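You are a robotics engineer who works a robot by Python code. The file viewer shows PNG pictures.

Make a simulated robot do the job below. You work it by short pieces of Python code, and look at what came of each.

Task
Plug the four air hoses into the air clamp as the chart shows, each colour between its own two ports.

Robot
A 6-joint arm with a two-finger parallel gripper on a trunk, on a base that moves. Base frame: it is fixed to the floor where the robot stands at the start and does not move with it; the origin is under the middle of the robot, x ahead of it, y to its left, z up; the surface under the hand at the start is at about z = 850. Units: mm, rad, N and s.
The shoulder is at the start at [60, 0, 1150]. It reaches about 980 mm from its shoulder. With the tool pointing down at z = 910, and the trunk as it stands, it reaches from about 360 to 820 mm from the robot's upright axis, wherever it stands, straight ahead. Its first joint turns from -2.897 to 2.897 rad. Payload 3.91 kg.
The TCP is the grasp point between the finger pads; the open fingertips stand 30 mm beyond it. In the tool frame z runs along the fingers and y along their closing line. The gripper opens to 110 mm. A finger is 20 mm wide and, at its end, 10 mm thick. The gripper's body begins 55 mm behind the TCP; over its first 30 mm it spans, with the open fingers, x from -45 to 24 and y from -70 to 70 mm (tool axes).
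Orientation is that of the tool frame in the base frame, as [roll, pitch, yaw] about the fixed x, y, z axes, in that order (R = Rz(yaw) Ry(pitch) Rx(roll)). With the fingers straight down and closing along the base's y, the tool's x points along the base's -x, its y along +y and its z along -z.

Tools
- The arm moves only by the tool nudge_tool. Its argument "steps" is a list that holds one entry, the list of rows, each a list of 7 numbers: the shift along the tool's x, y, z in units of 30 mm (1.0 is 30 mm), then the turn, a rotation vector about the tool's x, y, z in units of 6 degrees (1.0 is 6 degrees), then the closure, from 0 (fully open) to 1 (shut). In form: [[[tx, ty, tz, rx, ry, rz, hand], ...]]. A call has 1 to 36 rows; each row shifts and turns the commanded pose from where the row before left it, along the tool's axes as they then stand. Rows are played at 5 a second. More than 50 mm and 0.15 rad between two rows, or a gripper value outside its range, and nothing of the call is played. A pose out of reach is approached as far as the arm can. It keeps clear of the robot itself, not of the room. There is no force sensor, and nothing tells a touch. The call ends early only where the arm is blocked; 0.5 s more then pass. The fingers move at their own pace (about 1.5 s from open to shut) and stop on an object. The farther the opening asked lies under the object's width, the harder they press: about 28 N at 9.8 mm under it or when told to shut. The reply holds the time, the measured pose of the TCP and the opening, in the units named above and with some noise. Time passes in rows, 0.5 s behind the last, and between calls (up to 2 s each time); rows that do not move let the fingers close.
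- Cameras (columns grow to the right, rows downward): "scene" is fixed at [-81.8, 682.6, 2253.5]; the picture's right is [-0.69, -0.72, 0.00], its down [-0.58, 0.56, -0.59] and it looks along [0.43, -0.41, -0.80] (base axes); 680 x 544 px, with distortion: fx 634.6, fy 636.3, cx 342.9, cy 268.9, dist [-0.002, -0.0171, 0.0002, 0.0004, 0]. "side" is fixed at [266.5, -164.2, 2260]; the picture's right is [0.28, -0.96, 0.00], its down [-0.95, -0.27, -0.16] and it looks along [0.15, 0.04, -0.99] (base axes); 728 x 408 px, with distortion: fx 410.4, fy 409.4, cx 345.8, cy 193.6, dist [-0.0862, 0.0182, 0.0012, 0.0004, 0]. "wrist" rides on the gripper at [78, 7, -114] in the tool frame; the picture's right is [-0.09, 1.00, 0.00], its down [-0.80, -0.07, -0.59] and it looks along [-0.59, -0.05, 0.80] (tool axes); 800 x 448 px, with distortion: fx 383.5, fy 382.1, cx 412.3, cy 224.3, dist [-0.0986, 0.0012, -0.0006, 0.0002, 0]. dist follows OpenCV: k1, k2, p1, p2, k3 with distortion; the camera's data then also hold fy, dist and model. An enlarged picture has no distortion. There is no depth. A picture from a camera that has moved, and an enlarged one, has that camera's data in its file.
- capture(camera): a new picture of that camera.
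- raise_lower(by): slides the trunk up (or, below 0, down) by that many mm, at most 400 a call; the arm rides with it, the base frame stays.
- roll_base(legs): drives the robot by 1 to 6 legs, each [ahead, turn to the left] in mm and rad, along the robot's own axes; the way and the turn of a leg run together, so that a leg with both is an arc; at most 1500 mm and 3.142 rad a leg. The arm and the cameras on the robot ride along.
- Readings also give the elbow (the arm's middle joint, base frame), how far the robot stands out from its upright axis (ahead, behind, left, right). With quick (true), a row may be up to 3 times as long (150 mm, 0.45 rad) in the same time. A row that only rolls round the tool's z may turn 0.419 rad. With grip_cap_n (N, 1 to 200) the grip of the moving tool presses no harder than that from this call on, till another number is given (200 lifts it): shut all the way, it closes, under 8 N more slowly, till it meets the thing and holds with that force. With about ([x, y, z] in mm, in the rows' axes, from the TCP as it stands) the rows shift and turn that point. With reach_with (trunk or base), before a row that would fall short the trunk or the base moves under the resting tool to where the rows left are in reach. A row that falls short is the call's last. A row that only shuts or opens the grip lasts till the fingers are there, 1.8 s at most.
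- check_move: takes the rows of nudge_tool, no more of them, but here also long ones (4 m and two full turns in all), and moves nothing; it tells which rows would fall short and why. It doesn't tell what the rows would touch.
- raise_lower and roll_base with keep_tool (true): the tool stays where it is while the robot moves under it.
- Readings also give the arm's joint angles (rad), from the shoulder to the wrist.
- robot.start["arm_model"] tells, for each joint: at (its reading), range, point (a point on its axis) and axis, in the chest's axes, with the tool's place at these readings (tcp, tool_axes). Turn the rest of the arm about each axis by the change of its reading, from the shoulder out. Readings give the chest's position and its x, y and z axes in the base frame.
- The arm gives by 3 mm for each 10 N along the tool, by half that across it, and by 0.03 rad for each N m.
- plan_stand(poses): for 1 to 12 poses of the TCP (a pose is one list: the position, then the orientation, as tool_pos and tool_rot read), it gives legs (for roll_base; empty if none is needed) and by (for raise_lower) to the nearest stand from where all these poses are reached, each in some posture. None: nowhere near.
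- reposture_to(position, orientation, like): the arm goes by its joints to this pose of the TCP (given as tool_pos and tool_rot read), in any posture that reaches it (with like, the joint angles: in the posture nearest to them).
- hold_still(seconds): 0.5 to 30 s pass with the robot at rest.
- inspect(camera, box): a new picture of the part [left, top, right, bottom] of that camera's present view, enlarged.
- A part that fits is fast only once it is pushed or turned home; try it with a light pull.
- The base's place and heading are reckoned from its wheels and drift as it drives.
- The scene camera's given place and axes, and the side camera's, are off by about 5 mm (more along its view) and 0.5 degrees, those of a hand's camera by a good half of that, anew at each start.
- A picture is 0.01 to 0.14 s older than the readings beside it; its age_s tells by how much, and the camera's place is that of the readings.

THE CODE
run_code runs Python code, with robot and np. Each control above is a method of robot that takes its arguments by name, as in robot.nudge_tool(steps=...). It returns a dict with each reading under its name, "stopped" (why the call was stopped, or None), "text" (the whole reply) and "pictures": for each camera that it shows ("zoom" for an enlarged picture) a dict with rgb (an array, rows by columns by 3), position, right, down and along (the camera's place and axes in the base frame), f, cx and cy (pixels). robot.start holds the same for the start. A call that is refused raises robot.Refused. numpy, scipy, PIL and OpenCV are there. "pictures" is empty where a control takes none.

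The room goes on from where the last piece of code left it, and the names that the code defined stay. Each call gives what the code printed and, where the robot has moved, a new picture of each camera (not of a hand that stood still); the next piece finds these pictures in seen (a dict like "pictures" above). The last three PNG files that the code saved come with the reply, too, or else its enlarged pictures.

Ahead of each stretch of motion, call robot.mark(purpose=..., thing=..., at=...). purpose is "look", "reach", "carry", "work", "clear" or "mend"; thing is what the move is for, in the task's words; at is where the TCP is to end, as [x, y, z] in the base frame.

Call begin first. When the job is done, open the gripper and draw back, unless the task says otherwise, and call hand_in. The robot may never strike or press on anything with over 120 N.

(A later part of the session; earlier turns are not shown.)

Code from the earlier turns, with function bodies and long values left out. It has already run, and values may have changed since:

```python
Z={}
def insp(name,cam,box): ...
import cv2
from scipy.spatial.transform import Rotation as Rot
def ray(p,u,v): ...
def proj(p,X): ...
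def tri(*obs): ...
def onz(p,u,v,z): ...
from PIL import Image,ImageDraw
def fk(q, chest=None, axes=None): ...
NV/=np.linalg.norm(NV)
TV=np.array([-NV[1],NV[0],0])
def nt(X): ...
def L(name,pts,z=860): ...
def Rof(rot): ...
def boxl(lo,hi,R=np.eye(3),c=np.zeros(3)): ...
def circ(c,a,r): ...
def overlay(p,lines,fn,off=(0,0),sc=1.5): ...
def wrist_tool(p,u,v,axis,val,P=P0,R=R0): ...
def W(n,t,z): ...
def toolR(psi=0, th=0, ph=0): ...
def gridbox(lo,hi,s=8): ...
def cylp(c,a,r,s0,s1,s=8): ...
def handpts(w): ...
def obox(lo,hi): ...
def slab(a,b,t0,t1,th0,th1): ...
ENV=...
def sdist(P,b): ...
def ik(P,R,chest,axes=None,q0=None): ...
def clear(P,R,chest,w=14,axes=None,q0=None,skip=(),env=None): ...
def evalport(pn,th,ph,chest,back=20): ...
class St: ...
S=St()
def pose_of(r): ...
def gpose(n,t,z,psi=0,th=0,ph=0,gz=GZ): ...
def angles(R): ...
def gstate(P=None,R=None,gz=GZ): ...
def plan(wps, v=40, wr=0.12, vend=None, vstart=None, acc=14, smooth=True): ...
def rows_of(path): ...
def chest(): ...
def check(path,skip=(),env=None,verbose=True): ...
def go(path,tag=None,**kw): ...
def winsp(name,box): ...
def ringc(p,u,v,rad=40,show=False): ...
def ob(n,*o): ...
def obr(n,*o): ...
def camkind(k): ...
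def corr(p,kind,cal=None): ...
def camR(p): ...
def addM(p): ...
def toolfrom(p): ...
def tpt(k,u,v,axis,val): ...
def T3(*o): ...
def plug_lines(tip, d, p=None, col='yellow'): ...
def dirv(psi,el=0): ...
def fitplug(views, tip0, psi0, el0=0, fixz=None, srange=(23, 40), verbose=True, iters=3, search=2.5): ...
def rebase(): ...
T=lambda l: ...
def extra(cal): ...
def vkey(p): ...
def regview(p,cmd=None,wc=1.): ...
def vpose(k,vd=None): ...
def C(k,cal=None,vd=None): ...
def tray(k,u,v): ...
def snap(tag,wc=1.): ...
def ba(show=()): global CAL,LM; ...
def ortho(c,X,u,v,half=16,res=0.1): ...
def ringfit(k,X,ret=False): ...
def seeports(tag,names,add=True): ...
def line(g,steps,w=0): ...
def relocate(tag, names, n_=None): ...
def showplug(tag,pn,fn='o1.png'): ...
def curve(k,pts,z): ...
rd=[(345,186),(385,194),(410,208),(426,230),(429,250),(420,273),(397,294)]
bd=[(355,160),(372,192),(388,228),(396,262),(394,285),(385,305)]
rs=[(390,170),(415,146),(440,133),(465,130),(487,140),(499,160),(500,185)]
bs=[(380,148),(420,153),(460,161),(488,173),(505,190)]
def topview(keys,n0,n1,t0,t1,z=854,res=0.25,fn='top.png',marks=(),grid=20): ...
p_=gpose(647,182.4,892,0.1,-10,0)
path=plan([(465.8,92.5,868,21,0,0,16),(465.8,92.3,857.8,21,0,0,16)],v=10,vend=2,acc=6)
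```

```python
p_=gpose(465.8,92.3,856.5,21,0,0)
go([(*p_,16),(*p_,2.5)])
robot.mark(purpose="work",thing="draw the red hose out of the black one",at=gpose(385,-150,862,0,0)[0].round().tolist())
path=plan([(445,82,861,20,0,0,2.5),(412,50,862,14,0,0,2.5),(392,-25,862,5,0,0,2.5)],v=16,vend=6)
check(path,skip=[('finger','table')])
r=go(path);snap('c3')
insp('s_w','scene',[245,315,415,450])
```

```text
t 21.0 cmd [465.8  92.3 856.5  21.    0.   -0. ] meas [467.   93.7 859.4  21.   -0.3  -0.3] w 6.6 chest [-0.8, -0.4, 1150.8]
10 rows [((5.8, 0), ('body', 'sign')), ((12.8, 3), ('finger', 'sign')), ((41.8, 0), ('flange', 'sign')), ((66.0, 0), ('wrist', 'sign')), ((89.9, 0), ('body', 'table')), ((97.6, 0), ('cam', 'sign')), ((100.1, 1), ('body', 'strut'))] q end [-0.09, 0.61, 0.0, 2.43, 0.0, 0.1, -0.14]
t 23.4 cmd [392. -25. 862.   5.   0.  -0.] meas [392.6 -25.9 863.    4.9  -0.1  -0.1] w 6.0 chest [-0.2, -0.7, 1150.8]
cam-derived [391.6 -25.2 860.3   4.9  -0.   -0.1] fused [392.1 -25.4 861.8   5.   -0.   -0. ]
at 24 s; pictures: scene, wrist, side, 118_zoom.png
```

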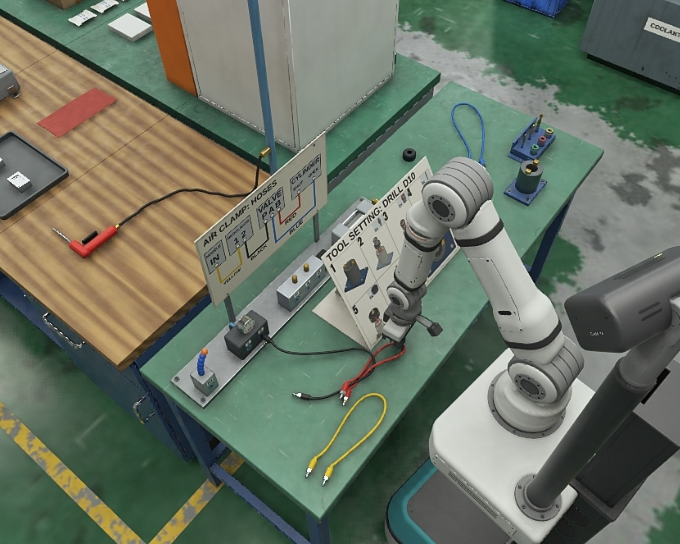

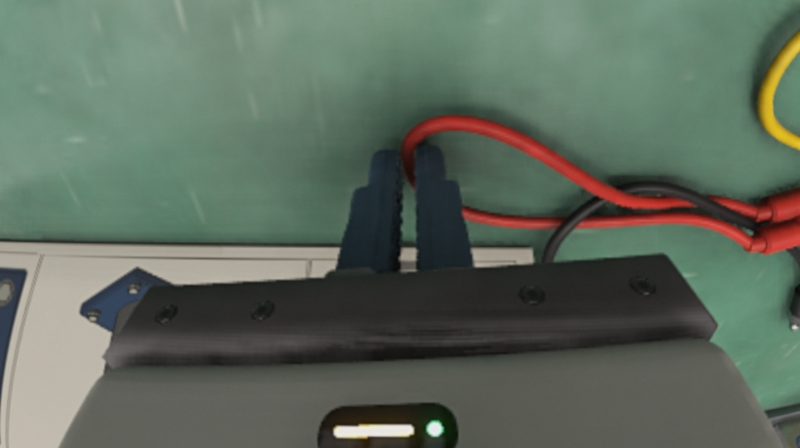

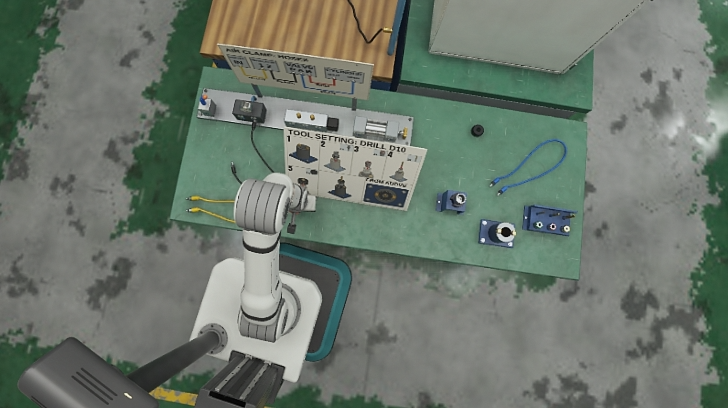

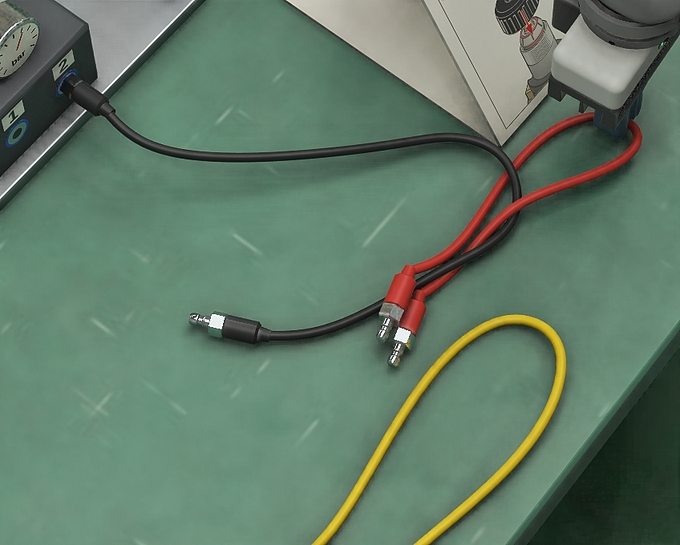

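```python
path=plan([(378,-80,866,2,0,0,2.5),(368,-135,870,0,0,0,2.5)],v=16,vstart=8,vend=6)
check(path,skip=[('finger','table')])
r=go(path);snap('c4')
insp('s_w','scene',[290,285,440,410])
```

```text
8 rows [((38.1, 0), ('finger', 'sign')), ((51.4, 0), ('body', 'sign')), ((82.3, 0), ('flange', 'sign')), ((93.4, 0), ('body', 'table')), ((104.0, 0), ('body', 'strut')), ((108.1, 0), ('flange', 'strut'))] q end [0.25, 0.58, 0.0, 2.44, -0.0, 0.12, -0.39]
t 25.5 cmd [ 368. -135.  870.   -0.    0.   -0.] meas [ 366.8 -137.6  868.7   -0.1   -0.1    0.1] w 6.0 chest [-0.2, -0.5, 1150.7]
cam-derived [ 367.7 -136.6  868.7   -0.    -0.2    0.3] fused [ 367.5 -136.4  869.1   -0.    -0.1    0.1]
at 26 s; pictures: scene, wrist, side, 122_zoom.png
```

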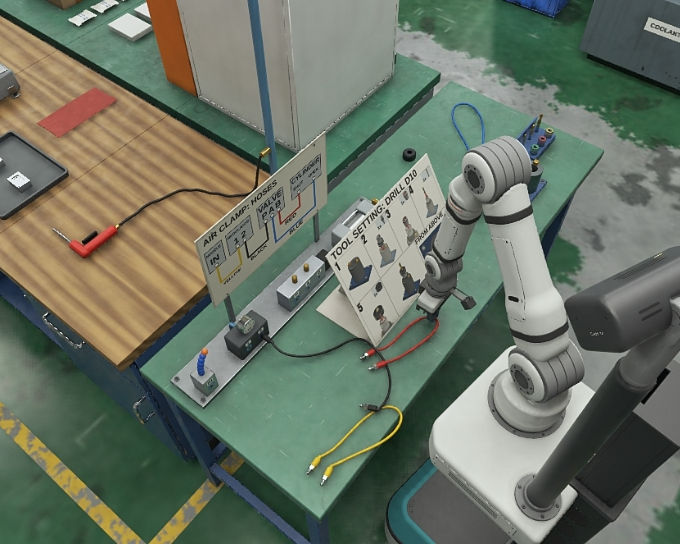

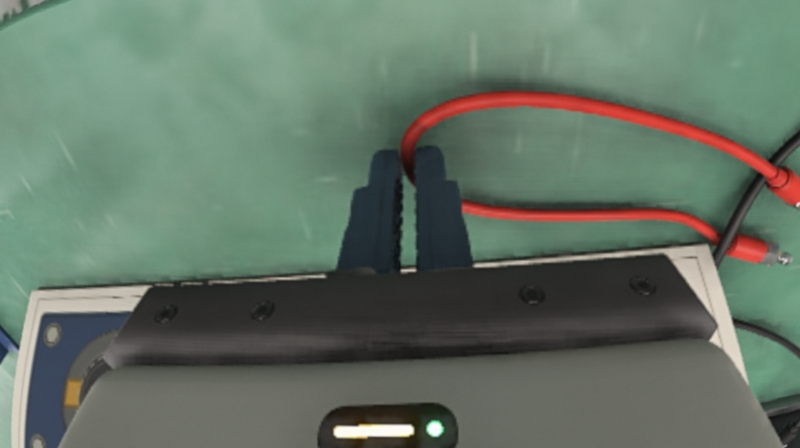

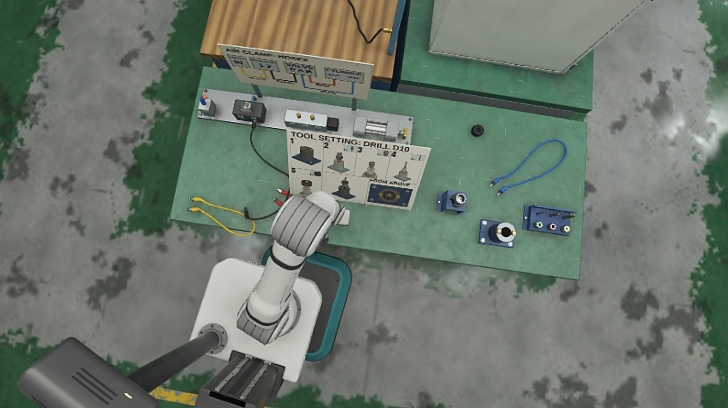

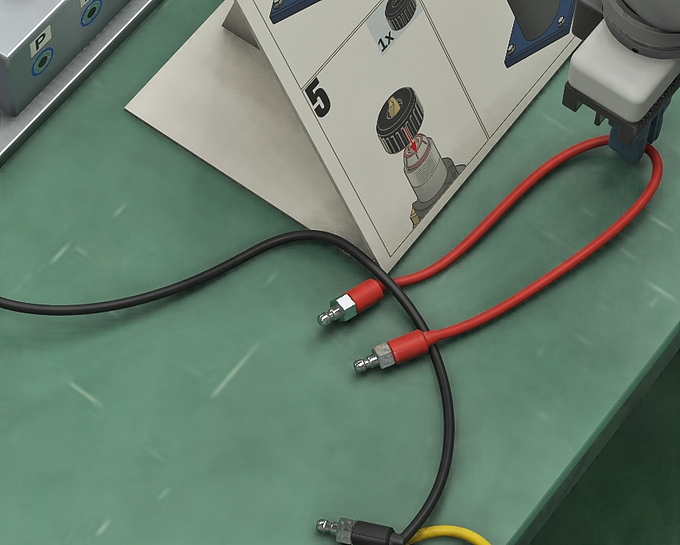

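```python
insp('s_sign2','scene',[290,140,480,360]);insp('d_sign2','side',[275,118,445,215]);insp('s_w2','scene',[295,335,425,490])
```

```text
at 26 s; pictures: 124_zoom.png, 125_zoom.png, 126_zoom.png
```

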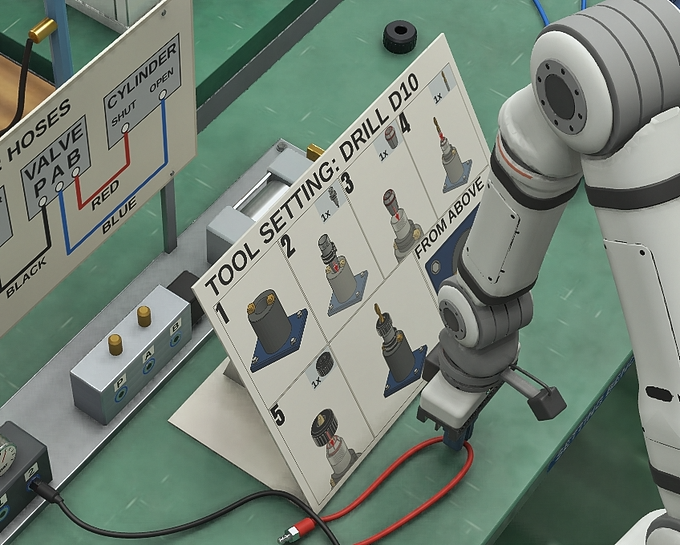

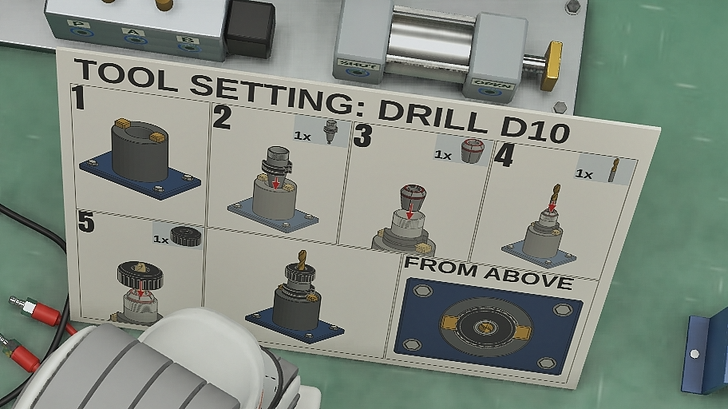

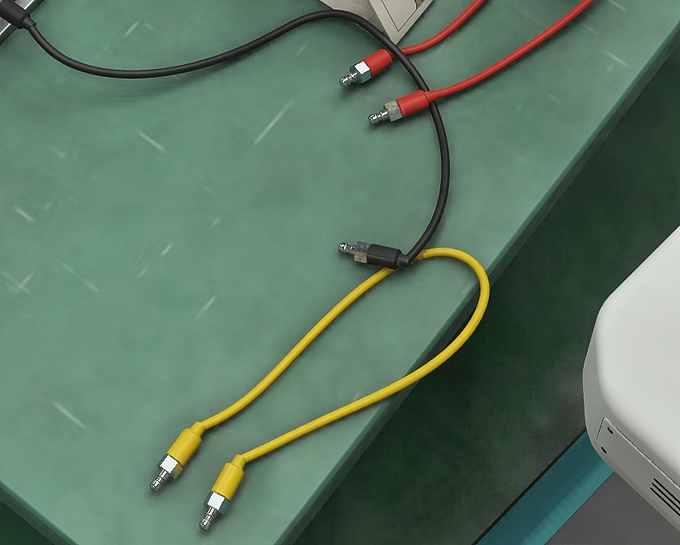

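```python
for n in['sTL','sTR','sBR','basec','fa_c']:print(n,nt(LM[n]))
def Zp(k,u,v,z):return nt(onz(C(k),u,v,z))
zt=nt(LM['sTL'])[2]
print('TL',Zp('s_sign2',191,286,zt),Zp('d_sign2',55,49,zt),'before',Zp('s_sign',181,279,zt))
print('TR',Zp('s_sign2',444,33,zt),Zp('d_sign2',661,130,zt),'before',Zp('s_sign',442,40,zt))
print('basec',Zp('s_sign2',168,420,853),'before',Zp('s_sign',158,425,853),'BL',Zp('s_sign2',317,514,853),'before',Zp('s_sign',304,522,853),'BR',Zp('d_sign2',576,389,853))
topview(['s_w2'],250,560,-40,420,z=857,res=0.5,grid=40)
```

```text
sTL [ 588.8   33.8 1115.3]
sTR [ 582.4 -385.7 1115.2]
sBR [ 433.1 -384.7  851.2]
basec [629.3  33.7 854. ]
fa_c [ 466.1 -300.1  908.3]
TL [ 585.4   22.6 1115.3] [ 582.1   24.2 1115.3] before [ 597.7   22.  1115.3]
TR [ 586.5 -396.4 1115.3] [ 587.  -395.9 1115.3] before [ 582.4 -386.5 1115.3]
basec [624.3  23.3 853. ] before [628.7  34.6 853. ] BL [433.3  17.8 853. ] before [438.2  33.3 853. ] BR [ 437.2 -398.6  853. ]
at 26 s; pictures: top.png
```

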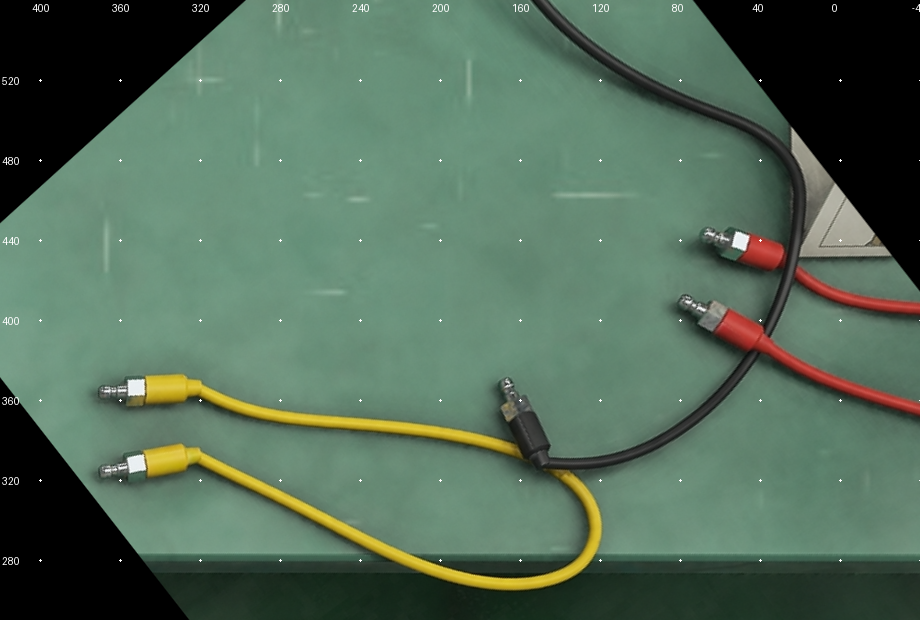

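```python
def signenv(TL,TR):
    # sign pose from its top corners (n,t); returns boxes
    a0=np.array([588.8,33.8]);b0=np.array([582.4,-385.7]);a=np.array(TL);b=np.array(TR)
    ang=np.arctan2((a-b)[0],(a-b)[1]) # rotation of the long edge from t toward n
    Rz=Rot.from_euler('z',-ang).as_matrix();mid=np.r_[(a+b)/2,0]
    def mv(bx):c,h,R=bx;return(Rz@c+mid,h,Rz@R)
    return dict(sign=mv(slab((-151,852),(0.5,1116),-211,211,0,4)),strut=mv(slab((29,854),(-42,1040),-131,131,-15,0)),splate=mv(obox((-151,-211,850),(41,211,854))))
ENV.update(signenv((583.5,23.5),(586.7,-396)))
path=plan([(335,-128,872,-8,6,0,2.5),(318,-160,872,-14,8,0,2.5)],v=14,vstart=6,vend=6)
check(path,skip=[('finger','table')]);print(robot.check_move(steps=[rows_of(path)])['text'])
r=go(path);snap('c5')
insp('s_w','scene',[320,300,450,420])
```

```text
6 rows [((66.5, 0), ('finger', 'splate')), ((66.9, 0), ('finger', 'sign')), ((75.6, 0), ('body', 'sign')), ((98.4, 4), ('body', 'table')), ((104.2, 0), ('flange', 'sign')), ((106.6, 0), ('body', 'splate'))] q end [0.36, 0.58, 0.0, 2.45, -0.14, 0.25, -0.12]
every row is in reach
t 27.4 cmd [ 318. -160.  872.  -14.    8.   -0.] meas [ 318.7 -161.1  870.9  -13.9    8.1    0.2] w 6.0 chest [-0.2, -0.6, 1150.7]
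cam-derived [ 319.8 -161.   871.2  -13.7    8.1    0.4] fused [ 318.8 -160.7  871.3  -13.9    8.1    0.2]
at 29 s; pictures: scene, wrist, side, 130_zoom.png
```

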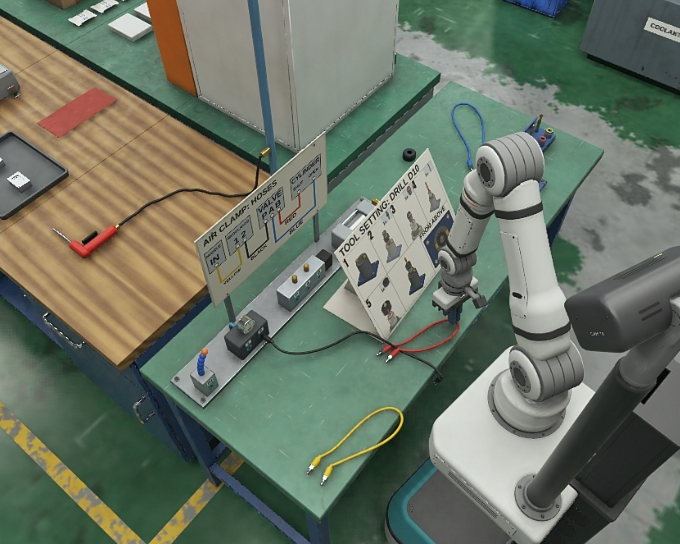

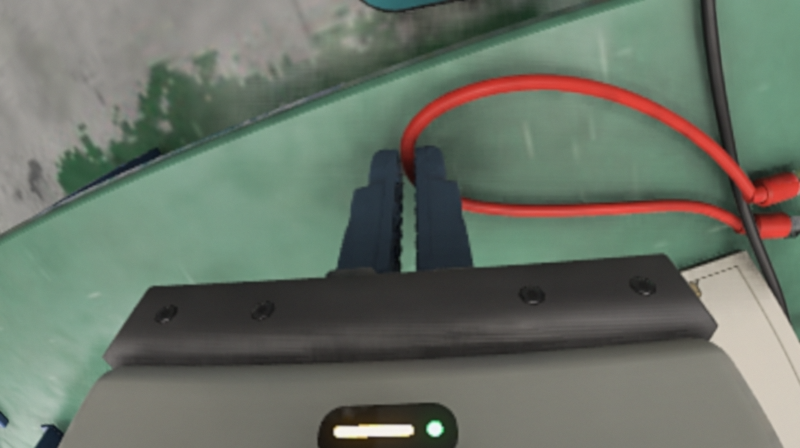

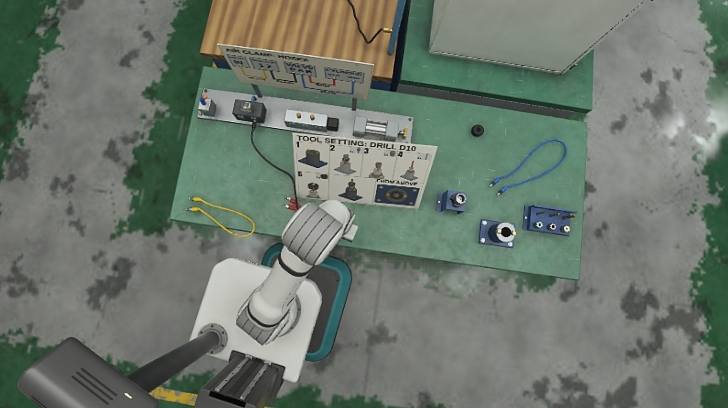

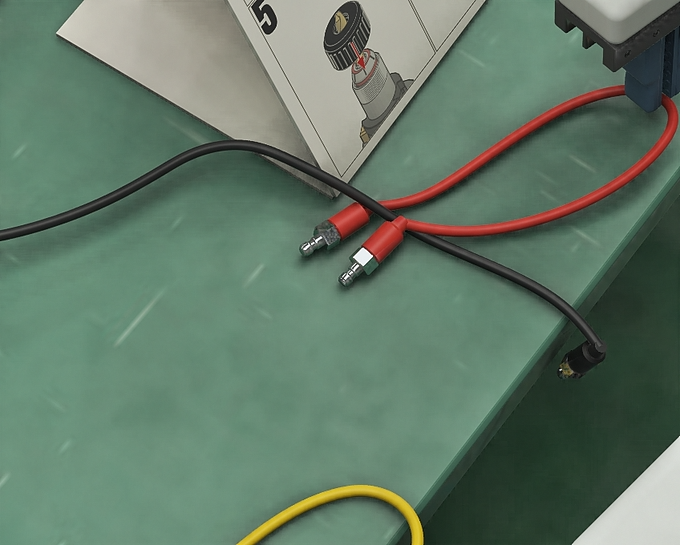

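```python
insp('s_sign3','scene',[290,140,480,360]);insp('d_sign3','side',[275,118,445,215]);insp('s_w3','scene',[365,325,455,395])
```

```text
at 33 s; pictures: 132_zoom.png, 133_zoom.png, 134_zoom.png
```

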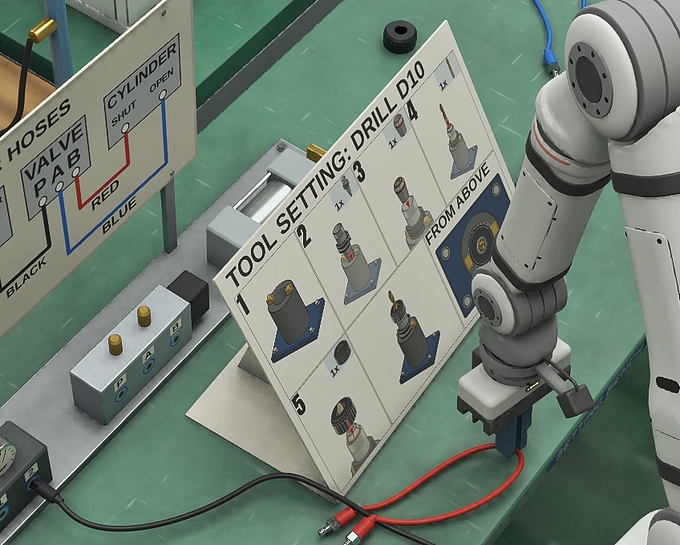

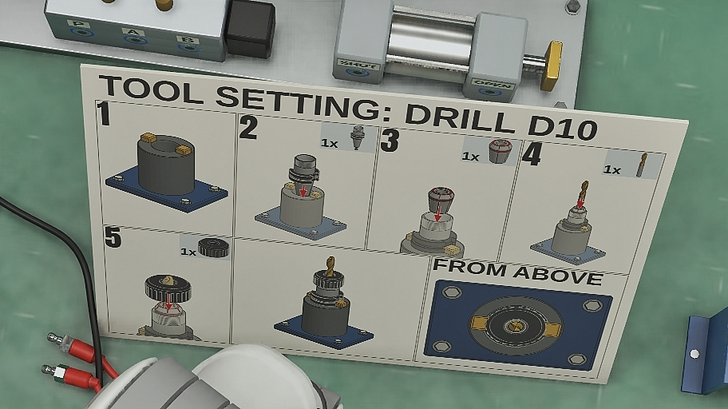

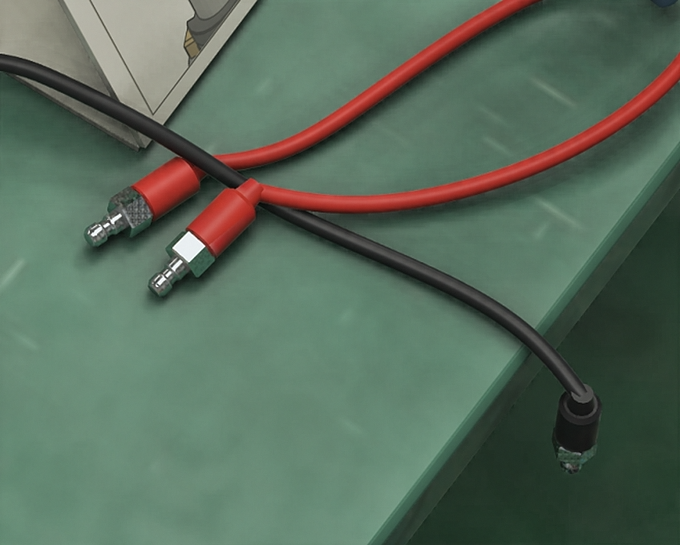

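```python
TLn=Zp('d_sign3',80,65,zt);TRn=Zp('d_sign3',688,124,zt)
print('TL',Zp('s_sign3',212,282,zt),TLn,'TR',Zp('s_sign3',448,20,zt),TRn)
print('basec',Zp('s_sign3',186,415,853),'BL',Zp('s_w3',146,148,852),'BR',Zp('d_sign3',606,383,853))
print('centre shift',(TLn+TRn)/2-(nt(LM['sTL'])+nt(LM['sTR']))/2)
insp('s_w4','scene',[250,320,470,400])
topview(['s_w4'],220,660,-200,220,z=856,res=0.5,grid=40)
r=robot.capture(camera='side');Z['side5']=r['pictures']['side']
```

```text
TL [ 573.2    7.2 1115.3] [ 573.4    5.3 1115.3] TR [ 594.  -415.3 1115.3] [ 594.  -413.7 1115.3]
basec [613.3   6.8 853. ] BL [423.2  -5.1 852. ] BR [ 445.8 -422.4  853. ]
centre shift [ -1.9 -28.2   0.1]
at 36 s; pictures: top.png
```

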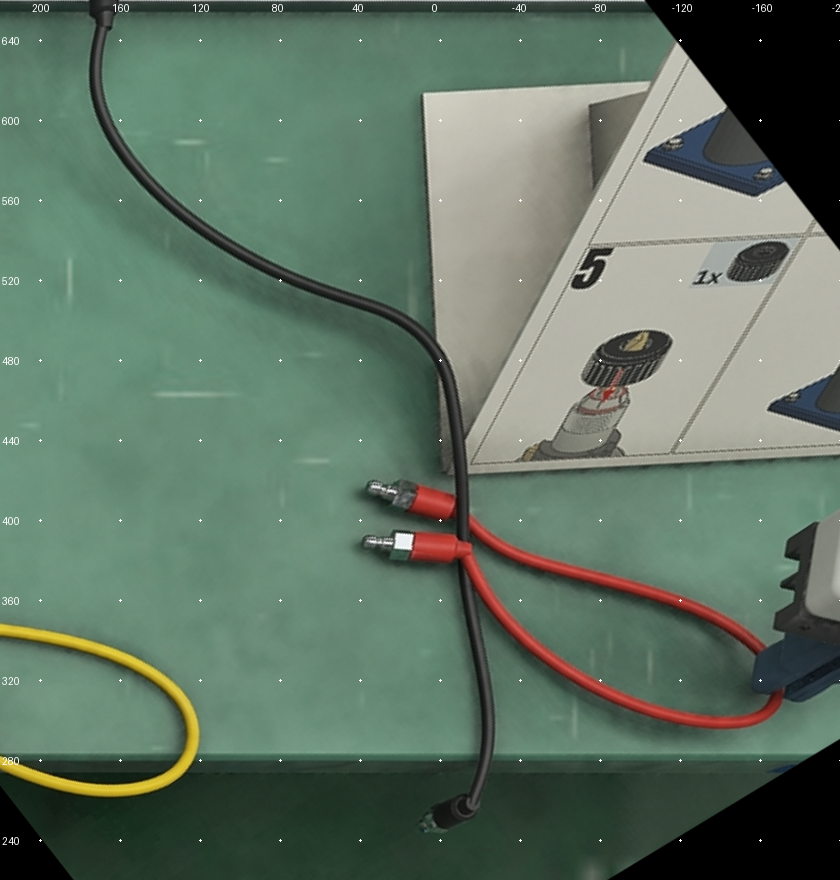

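```python
ENV.update(signenv(TLn[:2],TRn[:2]))
robot.mark(purpose="mend",thing="lift the red hose off the black one",at=gpose(392,35,1085,-30,0)[0].round().tolist())
path=plan([(338,-122,935,-16,6,0,2.5),(365,-60,995,-20,2,0,2.5),(385,5,1035,-26,0,0,2.5),(392,35,1080,-30,0,0,2.5)],v=22,vstart=8,vend=5)
check(path,skip=[('finger','table')]);print(robot.check_move(steps=[rows_of(path)])['text'])
r=go(path);snap('c6')
insp('s_w','scene',[320,270,470,410])
```

```text
15 rows [((97.3, 0), ('body', 'sign')), ((97.8, 0), ('finger', 'splate')), ((98.3, 0), ('finger', 'sign')), ((111.4, 0), ('body', 'table')), ((112.8, 6), ('body', 'strut')), ((121.4, 0), ('body', 'splate')), ((126.7, 0), ('flange', 'sign'))] q end [-0.27, 0.03, 0.0, 2.34, -0.0, 0.77, 0.65]
every row is in reach
t 39.7 cmd [ 392.   35. 1080.  -30.    0.   -0.] meas [ 394.2   34.1 1080.4  -30.1    0.1    0. ] w 5.3 chest [-0.2, -0.6, 1150.7]
cam-derived [ 391.8   34.4 1079.6  -30.2    0.1    0. ] fused [ 392.7   34.5 1080.   -30.1    0.1    0. ]
at 42 s; pictures: scene, wrist, side, 140_zoom.png
```

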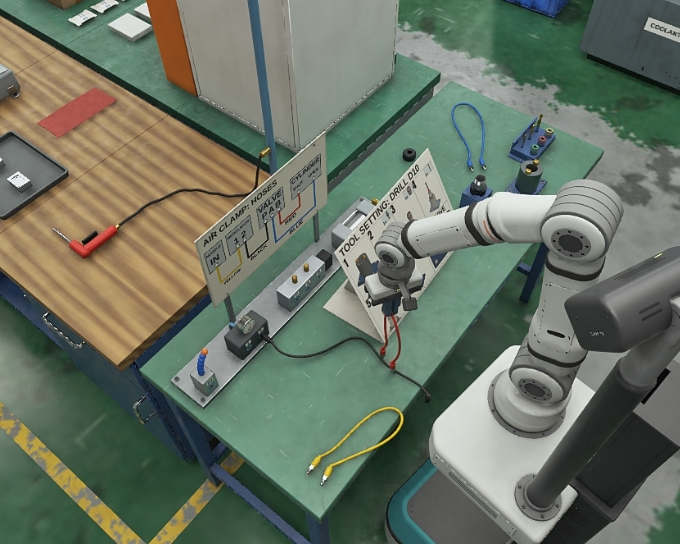

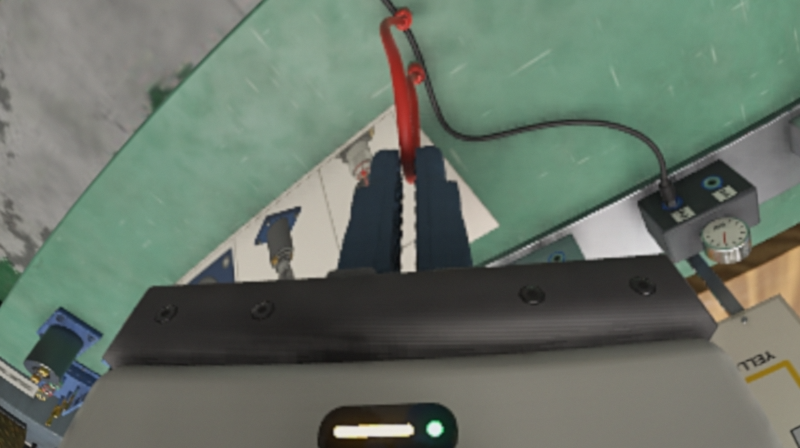

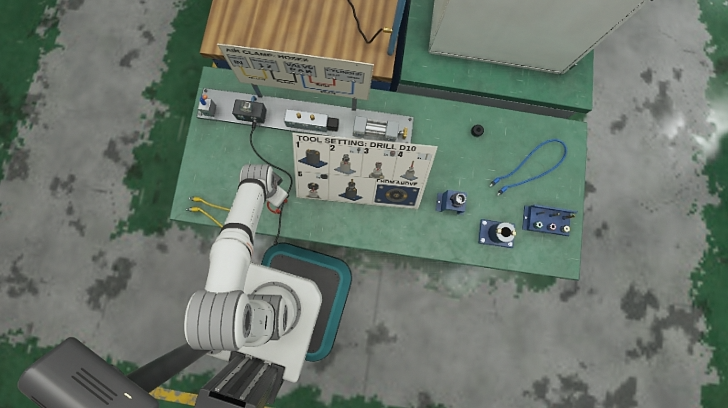

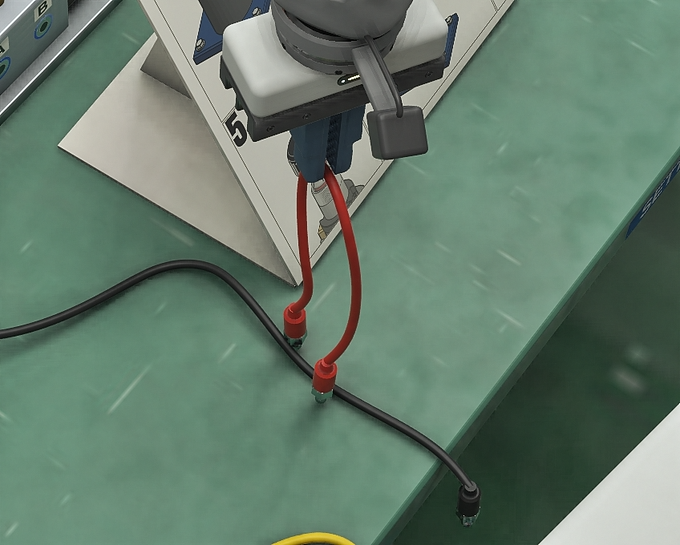

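```python
robot.mark(purpose="carry",thing="red hose, laid free of the black",at=gpose(402,268,858,-90,0)[0].round().tolist())
path=plan([(410,75,1108,-40,0,0,2.5),(520,220,1112,-75,0,0,2.5),(608,268,1098,-90,0,0,2.5)],v=26,vstart=5,vend=3,acc=6)
check(path,skip=[('finger','table')]);print(robot.check_move(steps=[rows_of(path)])['text'])
r=go(path);snap('c7')
insp('s_w','scene',[200,270,370,430])
```

```text
18 rows [((94.3, 17), ('body', 'chart')), ((111.7, 17), ('finger', 'spout')), ((116.2, 17), ('flange', 'chart')), ((130.7, 17), ('finger', 'chart')), ((131.6, 0), ('finger', 'sign')), ((132.4, 17), ('wrist', 'chart')), ((139.7, 17), ('finger', 'gauge'))] q end [-0.61, 0.62, 0.0, 1.39, -0.0, 1.13, 2.04]
every row is in reach
t 48.0 cmd [ 608.  268. 1098.  -90.    0.   -0.] meas [ 609.3  267.7 1098.   -90.2    0.1    0.2] w 5.4 chest [-0.0, -1.1, 1150.1]
cam-derived [ 609.8  267.9 1097.   -90.     0.1    0.1] fused [ 609.   267.9 1097.7  -90.1    0.     0.1]
at 50 s; pictures: scene, wrist, side, 145_zoom.png
```

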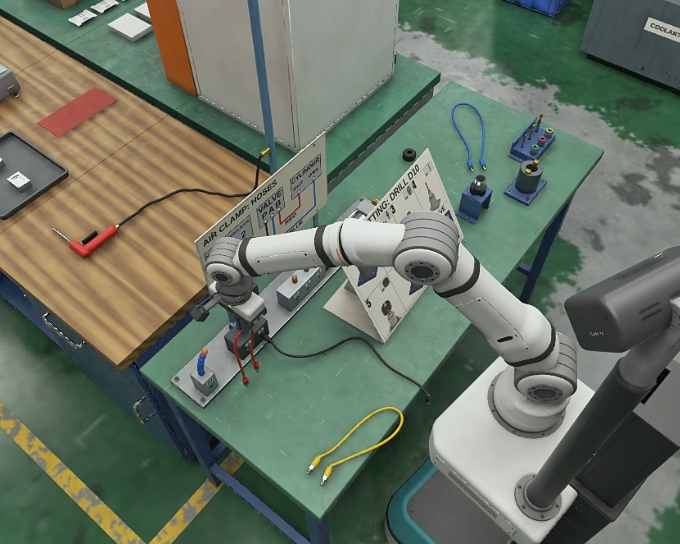

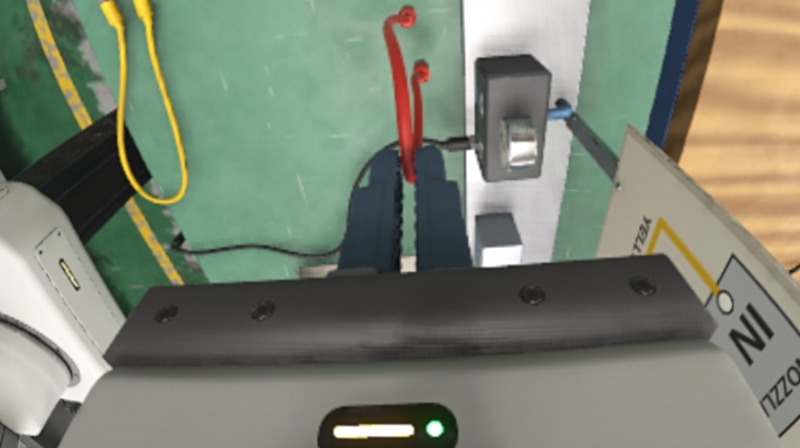

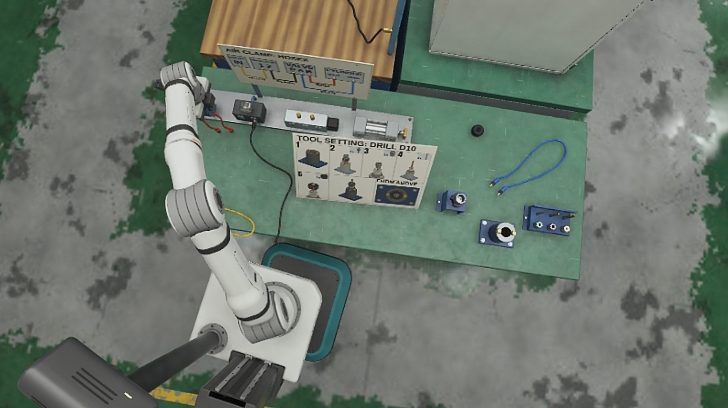

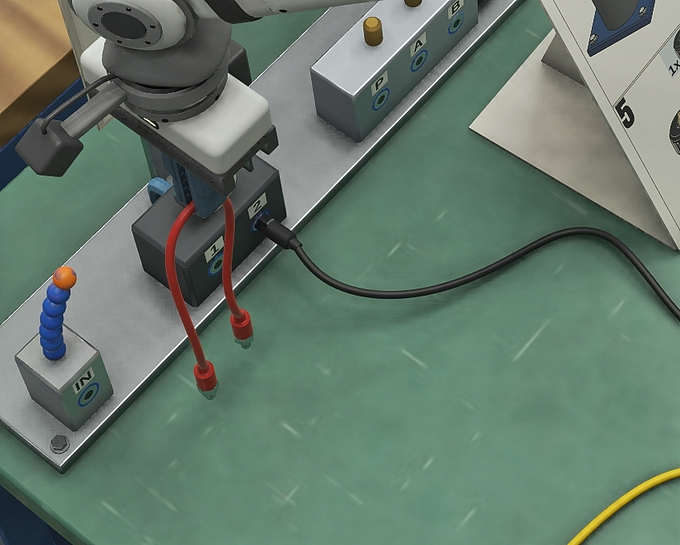

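```python
insp('s_w','scene',[225,345,285,400]);insp('d_w','side',[195,105,255,145])
```

```text
at 51 s; pictures: 147_zoom.png, 148_zoom.png
```

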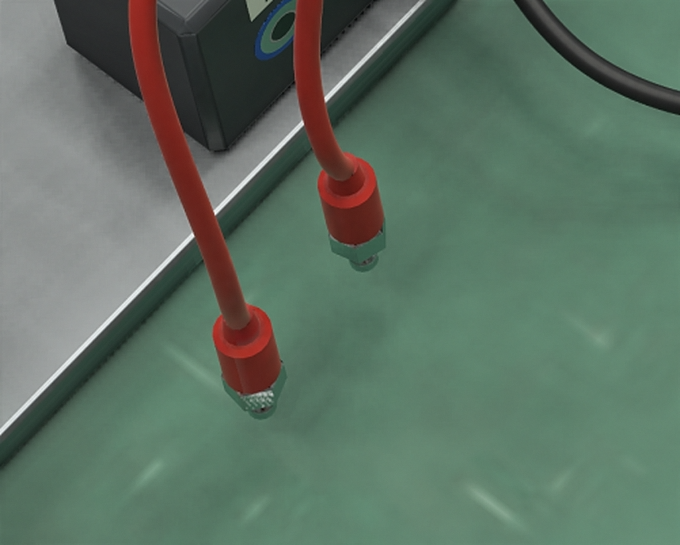

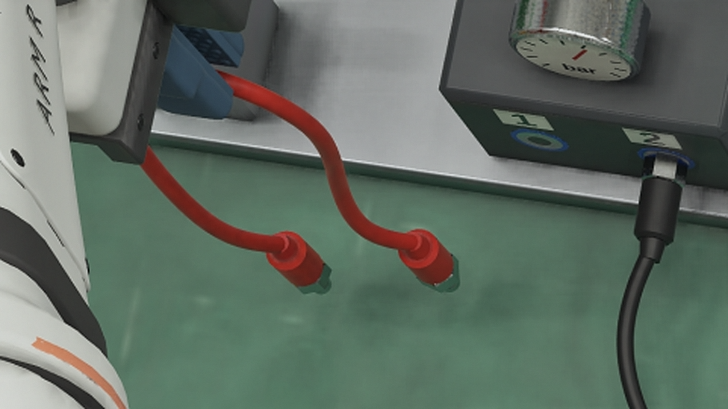

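```python
a=T3(('s_w',364,264),('d_w',452,284));b=T3(('s_w',262,411),('d_w',324,287));print(a,b)
ztip=max(a[0][2],b[0][2]);Lr=1098-ztip;print(Lr)
z0=851+Lr-3;r0=Lr-6
wps=[(598,268,z0,-90,0,0,2.5)]+[(606-r0*np.sin(np.radians(x))-6,268,856+(r0-4)*np.cos(np.radians(x))+(2 if x==90 else 0),-90,0,0,2.5) for x in(15,35,60,90)]
print(np.array(wps)[:,:3])
path=plan(wps,v=24,vstart=6,vend=4,acc=8)
check(path,skip=[('finger','table')])
r=go(path);snap('c8')
insp('s_w','scene',[230,340,400,470])
```

```text
(array([616.8, 255.5, 867.1]), array([0.2, 0.2])) (array([609. , 299.9, 867.7]), array([0., 0.]))
230.25958572081834
[[ 598.   268.  1078.3]
 [ 542.   268.  1068.8]
 [ 471.4  268.  1036.4]
 [ 405.8  268.   966.1]
 [ 375.7  268.   858. ]]
18 rows [((88.5, 17), ('body', 'table')), ((97.3, 0), ('body', 'chart')), ((105.3, 1), ('finger', 'spout')), ((119.2, 0), ('flange', 'chart')), ((128.8, 1), ('finger', 'gauge')), ((129.9, 0), ('wrist', 'chart')), ((133.8, 0), ('finger', 'chart'))] q end [-0.86, 0.69, 0.0, 2.18, -0.0, 0.28, 2.29]
t 54.6 cmd [375.7 268.  858.  -90.    0.   -0. ] meas [376.7 266.9 859.4 -90.1  -0.1   0. ] w 6.0 chest [-0.5, -1.2, 1150.3]
cam-derived [376.4 266.5 858.8 -90.1   0.1   0. ] fused [376.3 267.1 858.7 -90.1   0.    0. ]
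at 55 s; pictures: scene, wrist, side, 151_zoom.png
```

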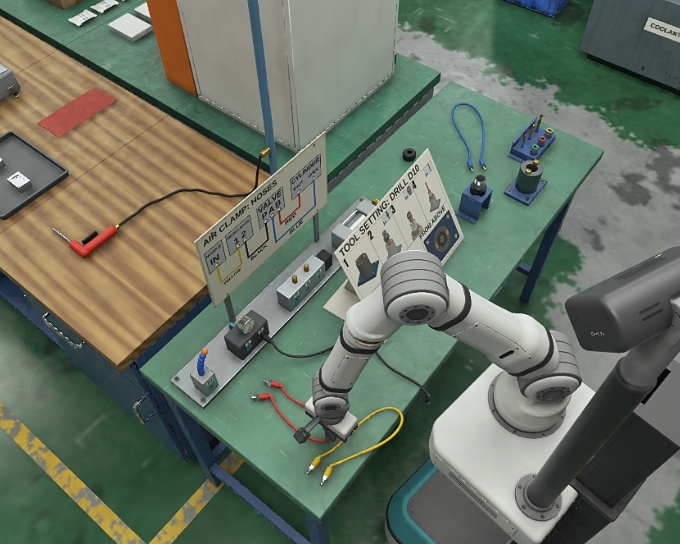

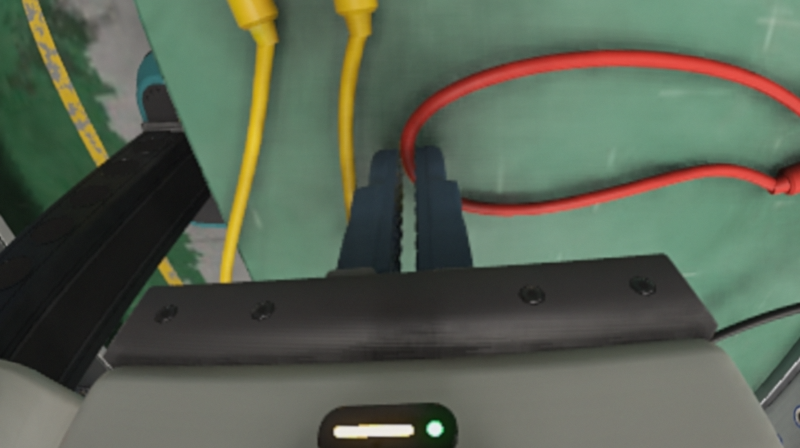

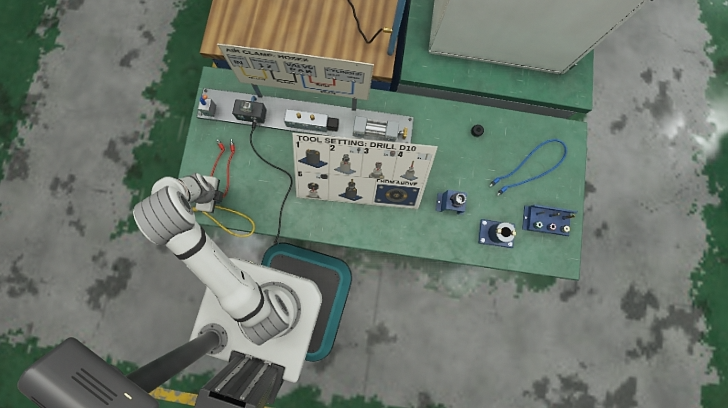

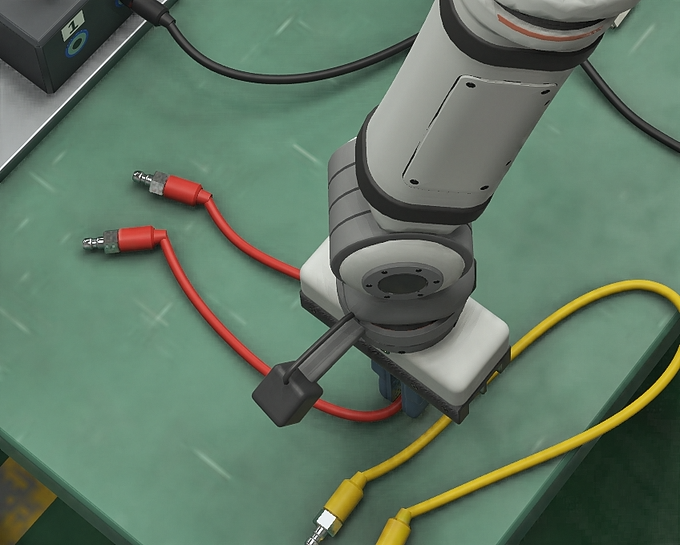

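```python
insp('s_w','scene',[375,355,445,410]);insp('d_w','side',[240,165,330,255])
topview(['s_w','d_w'],220,440,-50,80,z=854,res=0.3,grid=20)
```

```text
at 55 s; pictures: top.png
```

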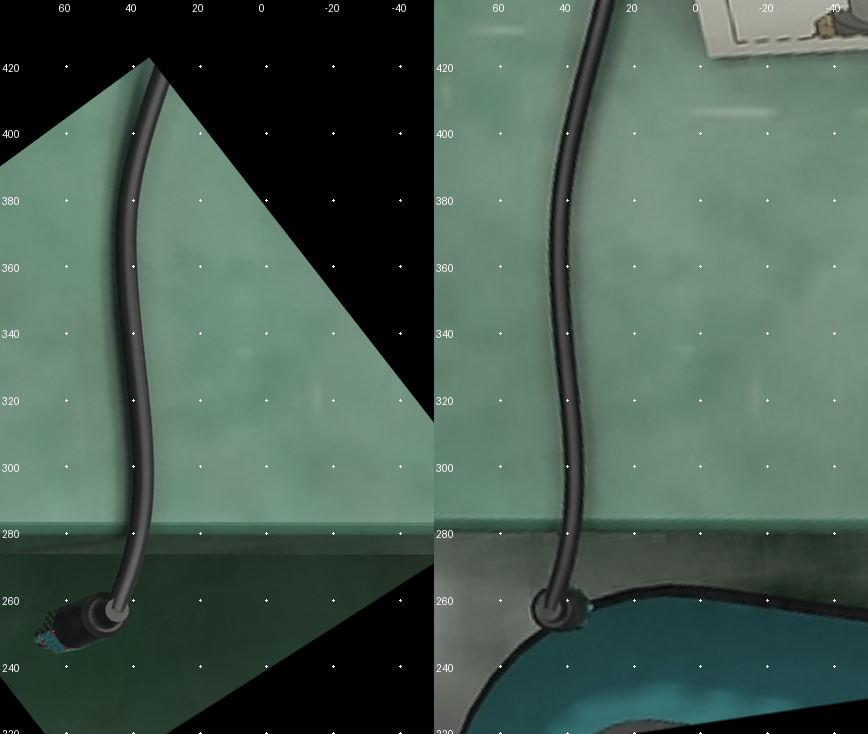

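```python
ch,ax=chest()
for n in(320,330,340,350):
    for psi,th in[(-158,0),(-160,-4),(-160,-8)]:
        for z in(855,940):
            q,ok=ik(*gpose(n,40,z,psi,th,0),ch,ax,np.array([-0.2,0.5,0,2.4,0,0.2,2.9]));print(n,psi,th,z,ok,np.round(q,2).tolist())
print(S.last['text'])
```

```text
320 -158 0 855 False [-0.33, 0.61, 0.0, 2.62, 0.0, -0.08, 2.94]
320 -158 0 940 False [-0.33, 0.28, 0.0, 2.64, -0.0, 0.22, 2.94]
320 -160 -4 855 False [-0.34, 0.61, 0.0, 2.58, -0.4, 0.03, 3.39]
320 -160 -4 940 False [-0.34, 0.31, 0.0, 2.59, -0.03, 0.31, 3.02]
320 -160 -8 855 False [-0.34, 0.62, 0.0, 2.53, -0.15, 0.13, 3.15]
320 -160 -8 940 False [-0.34, 0.33, 0.0, 2.55, -0.05, 0.4, 3.05]
330 -158 0 855 False [-0.32, 0.61, 0.0, 2.59, 0.0, -0.06, 2.94]
330 -158 0 940 False [-0.32, 0.3, 0.0, 2.61, -0.0, 0.23, 2.94]
330 -160 -4 855 False [-0.33, 0.61, 0.0, 2.55, -0.22, 0.05, 3.2]
330 -160 -4 940 False [-0.33, 0.32, 0.0, 2.57, -0.03, 0.33, 3.02]
330 -160 -8 855 False [-0.34, 0.62, 0.0, 2.5, -0.14, 0.15, 3.13]
330 -160 -8 940 False [-0.34, 0.34, 0.0, 2.52, -0.05, 0.41, 3.04]
340 -158 0 855 True [-0.31, 0.61, 0.0, 2.57, 0.0, -0.03, 2.93]
340 -158 0 940 False [-0.31, 0.31, 0.0, 2.58, -0.0, 0.25, 2.93]
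340 -160 -4 855 False [-0.32, 0.62, 0.0, 2.52, -0.16, 0.07, 3.13]
340 -160 -4 940 False [-0.32, 0.33, 0.0, 2.54, -0.03, 0.34, 3.01]
340 -160 -8 855 False [-0.33, 0.63, 0.0, 2.48, -0.12, 0.18, 3.11]
340 -160 -8 940 False [-0.33, 0.36, 0.0, 2.49, -0.05, 0.43, 3.03]
350 -158 0 855 True [-0.31, 0.61, 0.0, 2.54, 0.01, -0.01, 2.92]
350 -158 0 940 True [-0.31, 0.32, 0.0, 2.56, -0.0, 0.26, 2.93]
350 -160 -4 855 False [-0.32, 0.62, 0.0, 2.49, -0.12, 0.1, 3.09]
350 -160 -4 940 False [-0.32, 0.34, 0.0, 2.51, -0.03, 0.36, 3.0]
350 -160 -8 855 False [-0.33, 0.63, 0.0, 2.45, -0.11, 0.2, 3.09]
350 -160 -8 940 False [-0.33, 0.37, 0.0, 2.47, -0.05, 0.45, 3.03]
time_s: 54.6
tool_pos: [335.9, 316.7, 885.4]
tool_rot: [-3.141, 0.001, 1.708]
width: 6.0
joint angles: [-0.853, 0.684, 0.0, 2.178, 0.002, 0.278, 2.283]
elbow: [246.3, 213.7, 1435.3]
joints allow a turn about the tool's z of: [0.698, -5.236]
trunk travel left (down, up): [-575.0, 35.0]
robot x, y, heading: [1.2, -1.6, -0.005]
stands out: [395.0, 260.0, 418.0, 263.0]
chest position: [-0.5, -1.2, 1150.3]
chest axes: [[1.0, 0.0, 0.0003], [0.0, 1.0, 0.0001], [-0.0003, -0.0001, 1.0]]
at 55 s; pictures: none, as the robot has not moved
```

```python
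robot.mark(purpose="clear",thing="red hose",at=gpose(378,262,890,-95,0)[0].round().tolist())
go([(S.P,S.R,13)])
robot.mark(purpose="mend",thing="black hose, whose plug hangs over the edge",at=gpose(366,42,854.5,-157,0)[0].round().tolist())
path=plan([(377,265,885,-91,0,0,13),(372,160,915,-122,0,0,20),(366,45,885,-156,0,0,24),(366,42,854.6,-157,0,0,24)],v=40,vend=2)
check(path,skip=[('finger','table')]);print(robot.check_move(steps=[rows_of(path)])['text'])
r=go(path);snap('d1');print(r['joint angles'])
winsp('w8',[310,60,510,260])
```

```text
t 55.1 cmd [375.7 268.  858.  -90.    0.   -0. ] meas [377.1 267.3 859.4 -90.1   0.1  -0.1] w 12.6 chest [-0.2, -1.2, 1150.2]
15 rows [((46.9, 14), ('finger', 'splate')), ((47.0, 14), ('finger', 'sign')), ((52.5, 14), ('body', 'sign')), ((67.1, 14), ('cam', 'sign')), ((82.6, 14), ('body', 'splate')), ((85.1, 14), ('body', 'table')), ((99.4, 12), ('flange', 'sign'))] q end [-0.31, 0.62, 0.0, 2.49, -0.0, 0.03, 2.91]
every row is in reach
t 60.5 cmd [ 366.    42.   854.6 -157.     0.    -0. ] meas [ 365.4   41.4  855.2 -156.9    0.1    0.3] w 23.7 chest [-0.1, -1.1, 1150.1]
cam-derived [ 366.8   41.8  854.5 -156.8    0.2    0.3] fused [ 366.1   41.7  854.8 -156.9    0.1    0.2]
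[-0.295, 0.614, 0.0, 2.498, 0.159, 0.028, 2.737]
at 61 s; pictures: scene, wrist, side, 159_zoom.png
```

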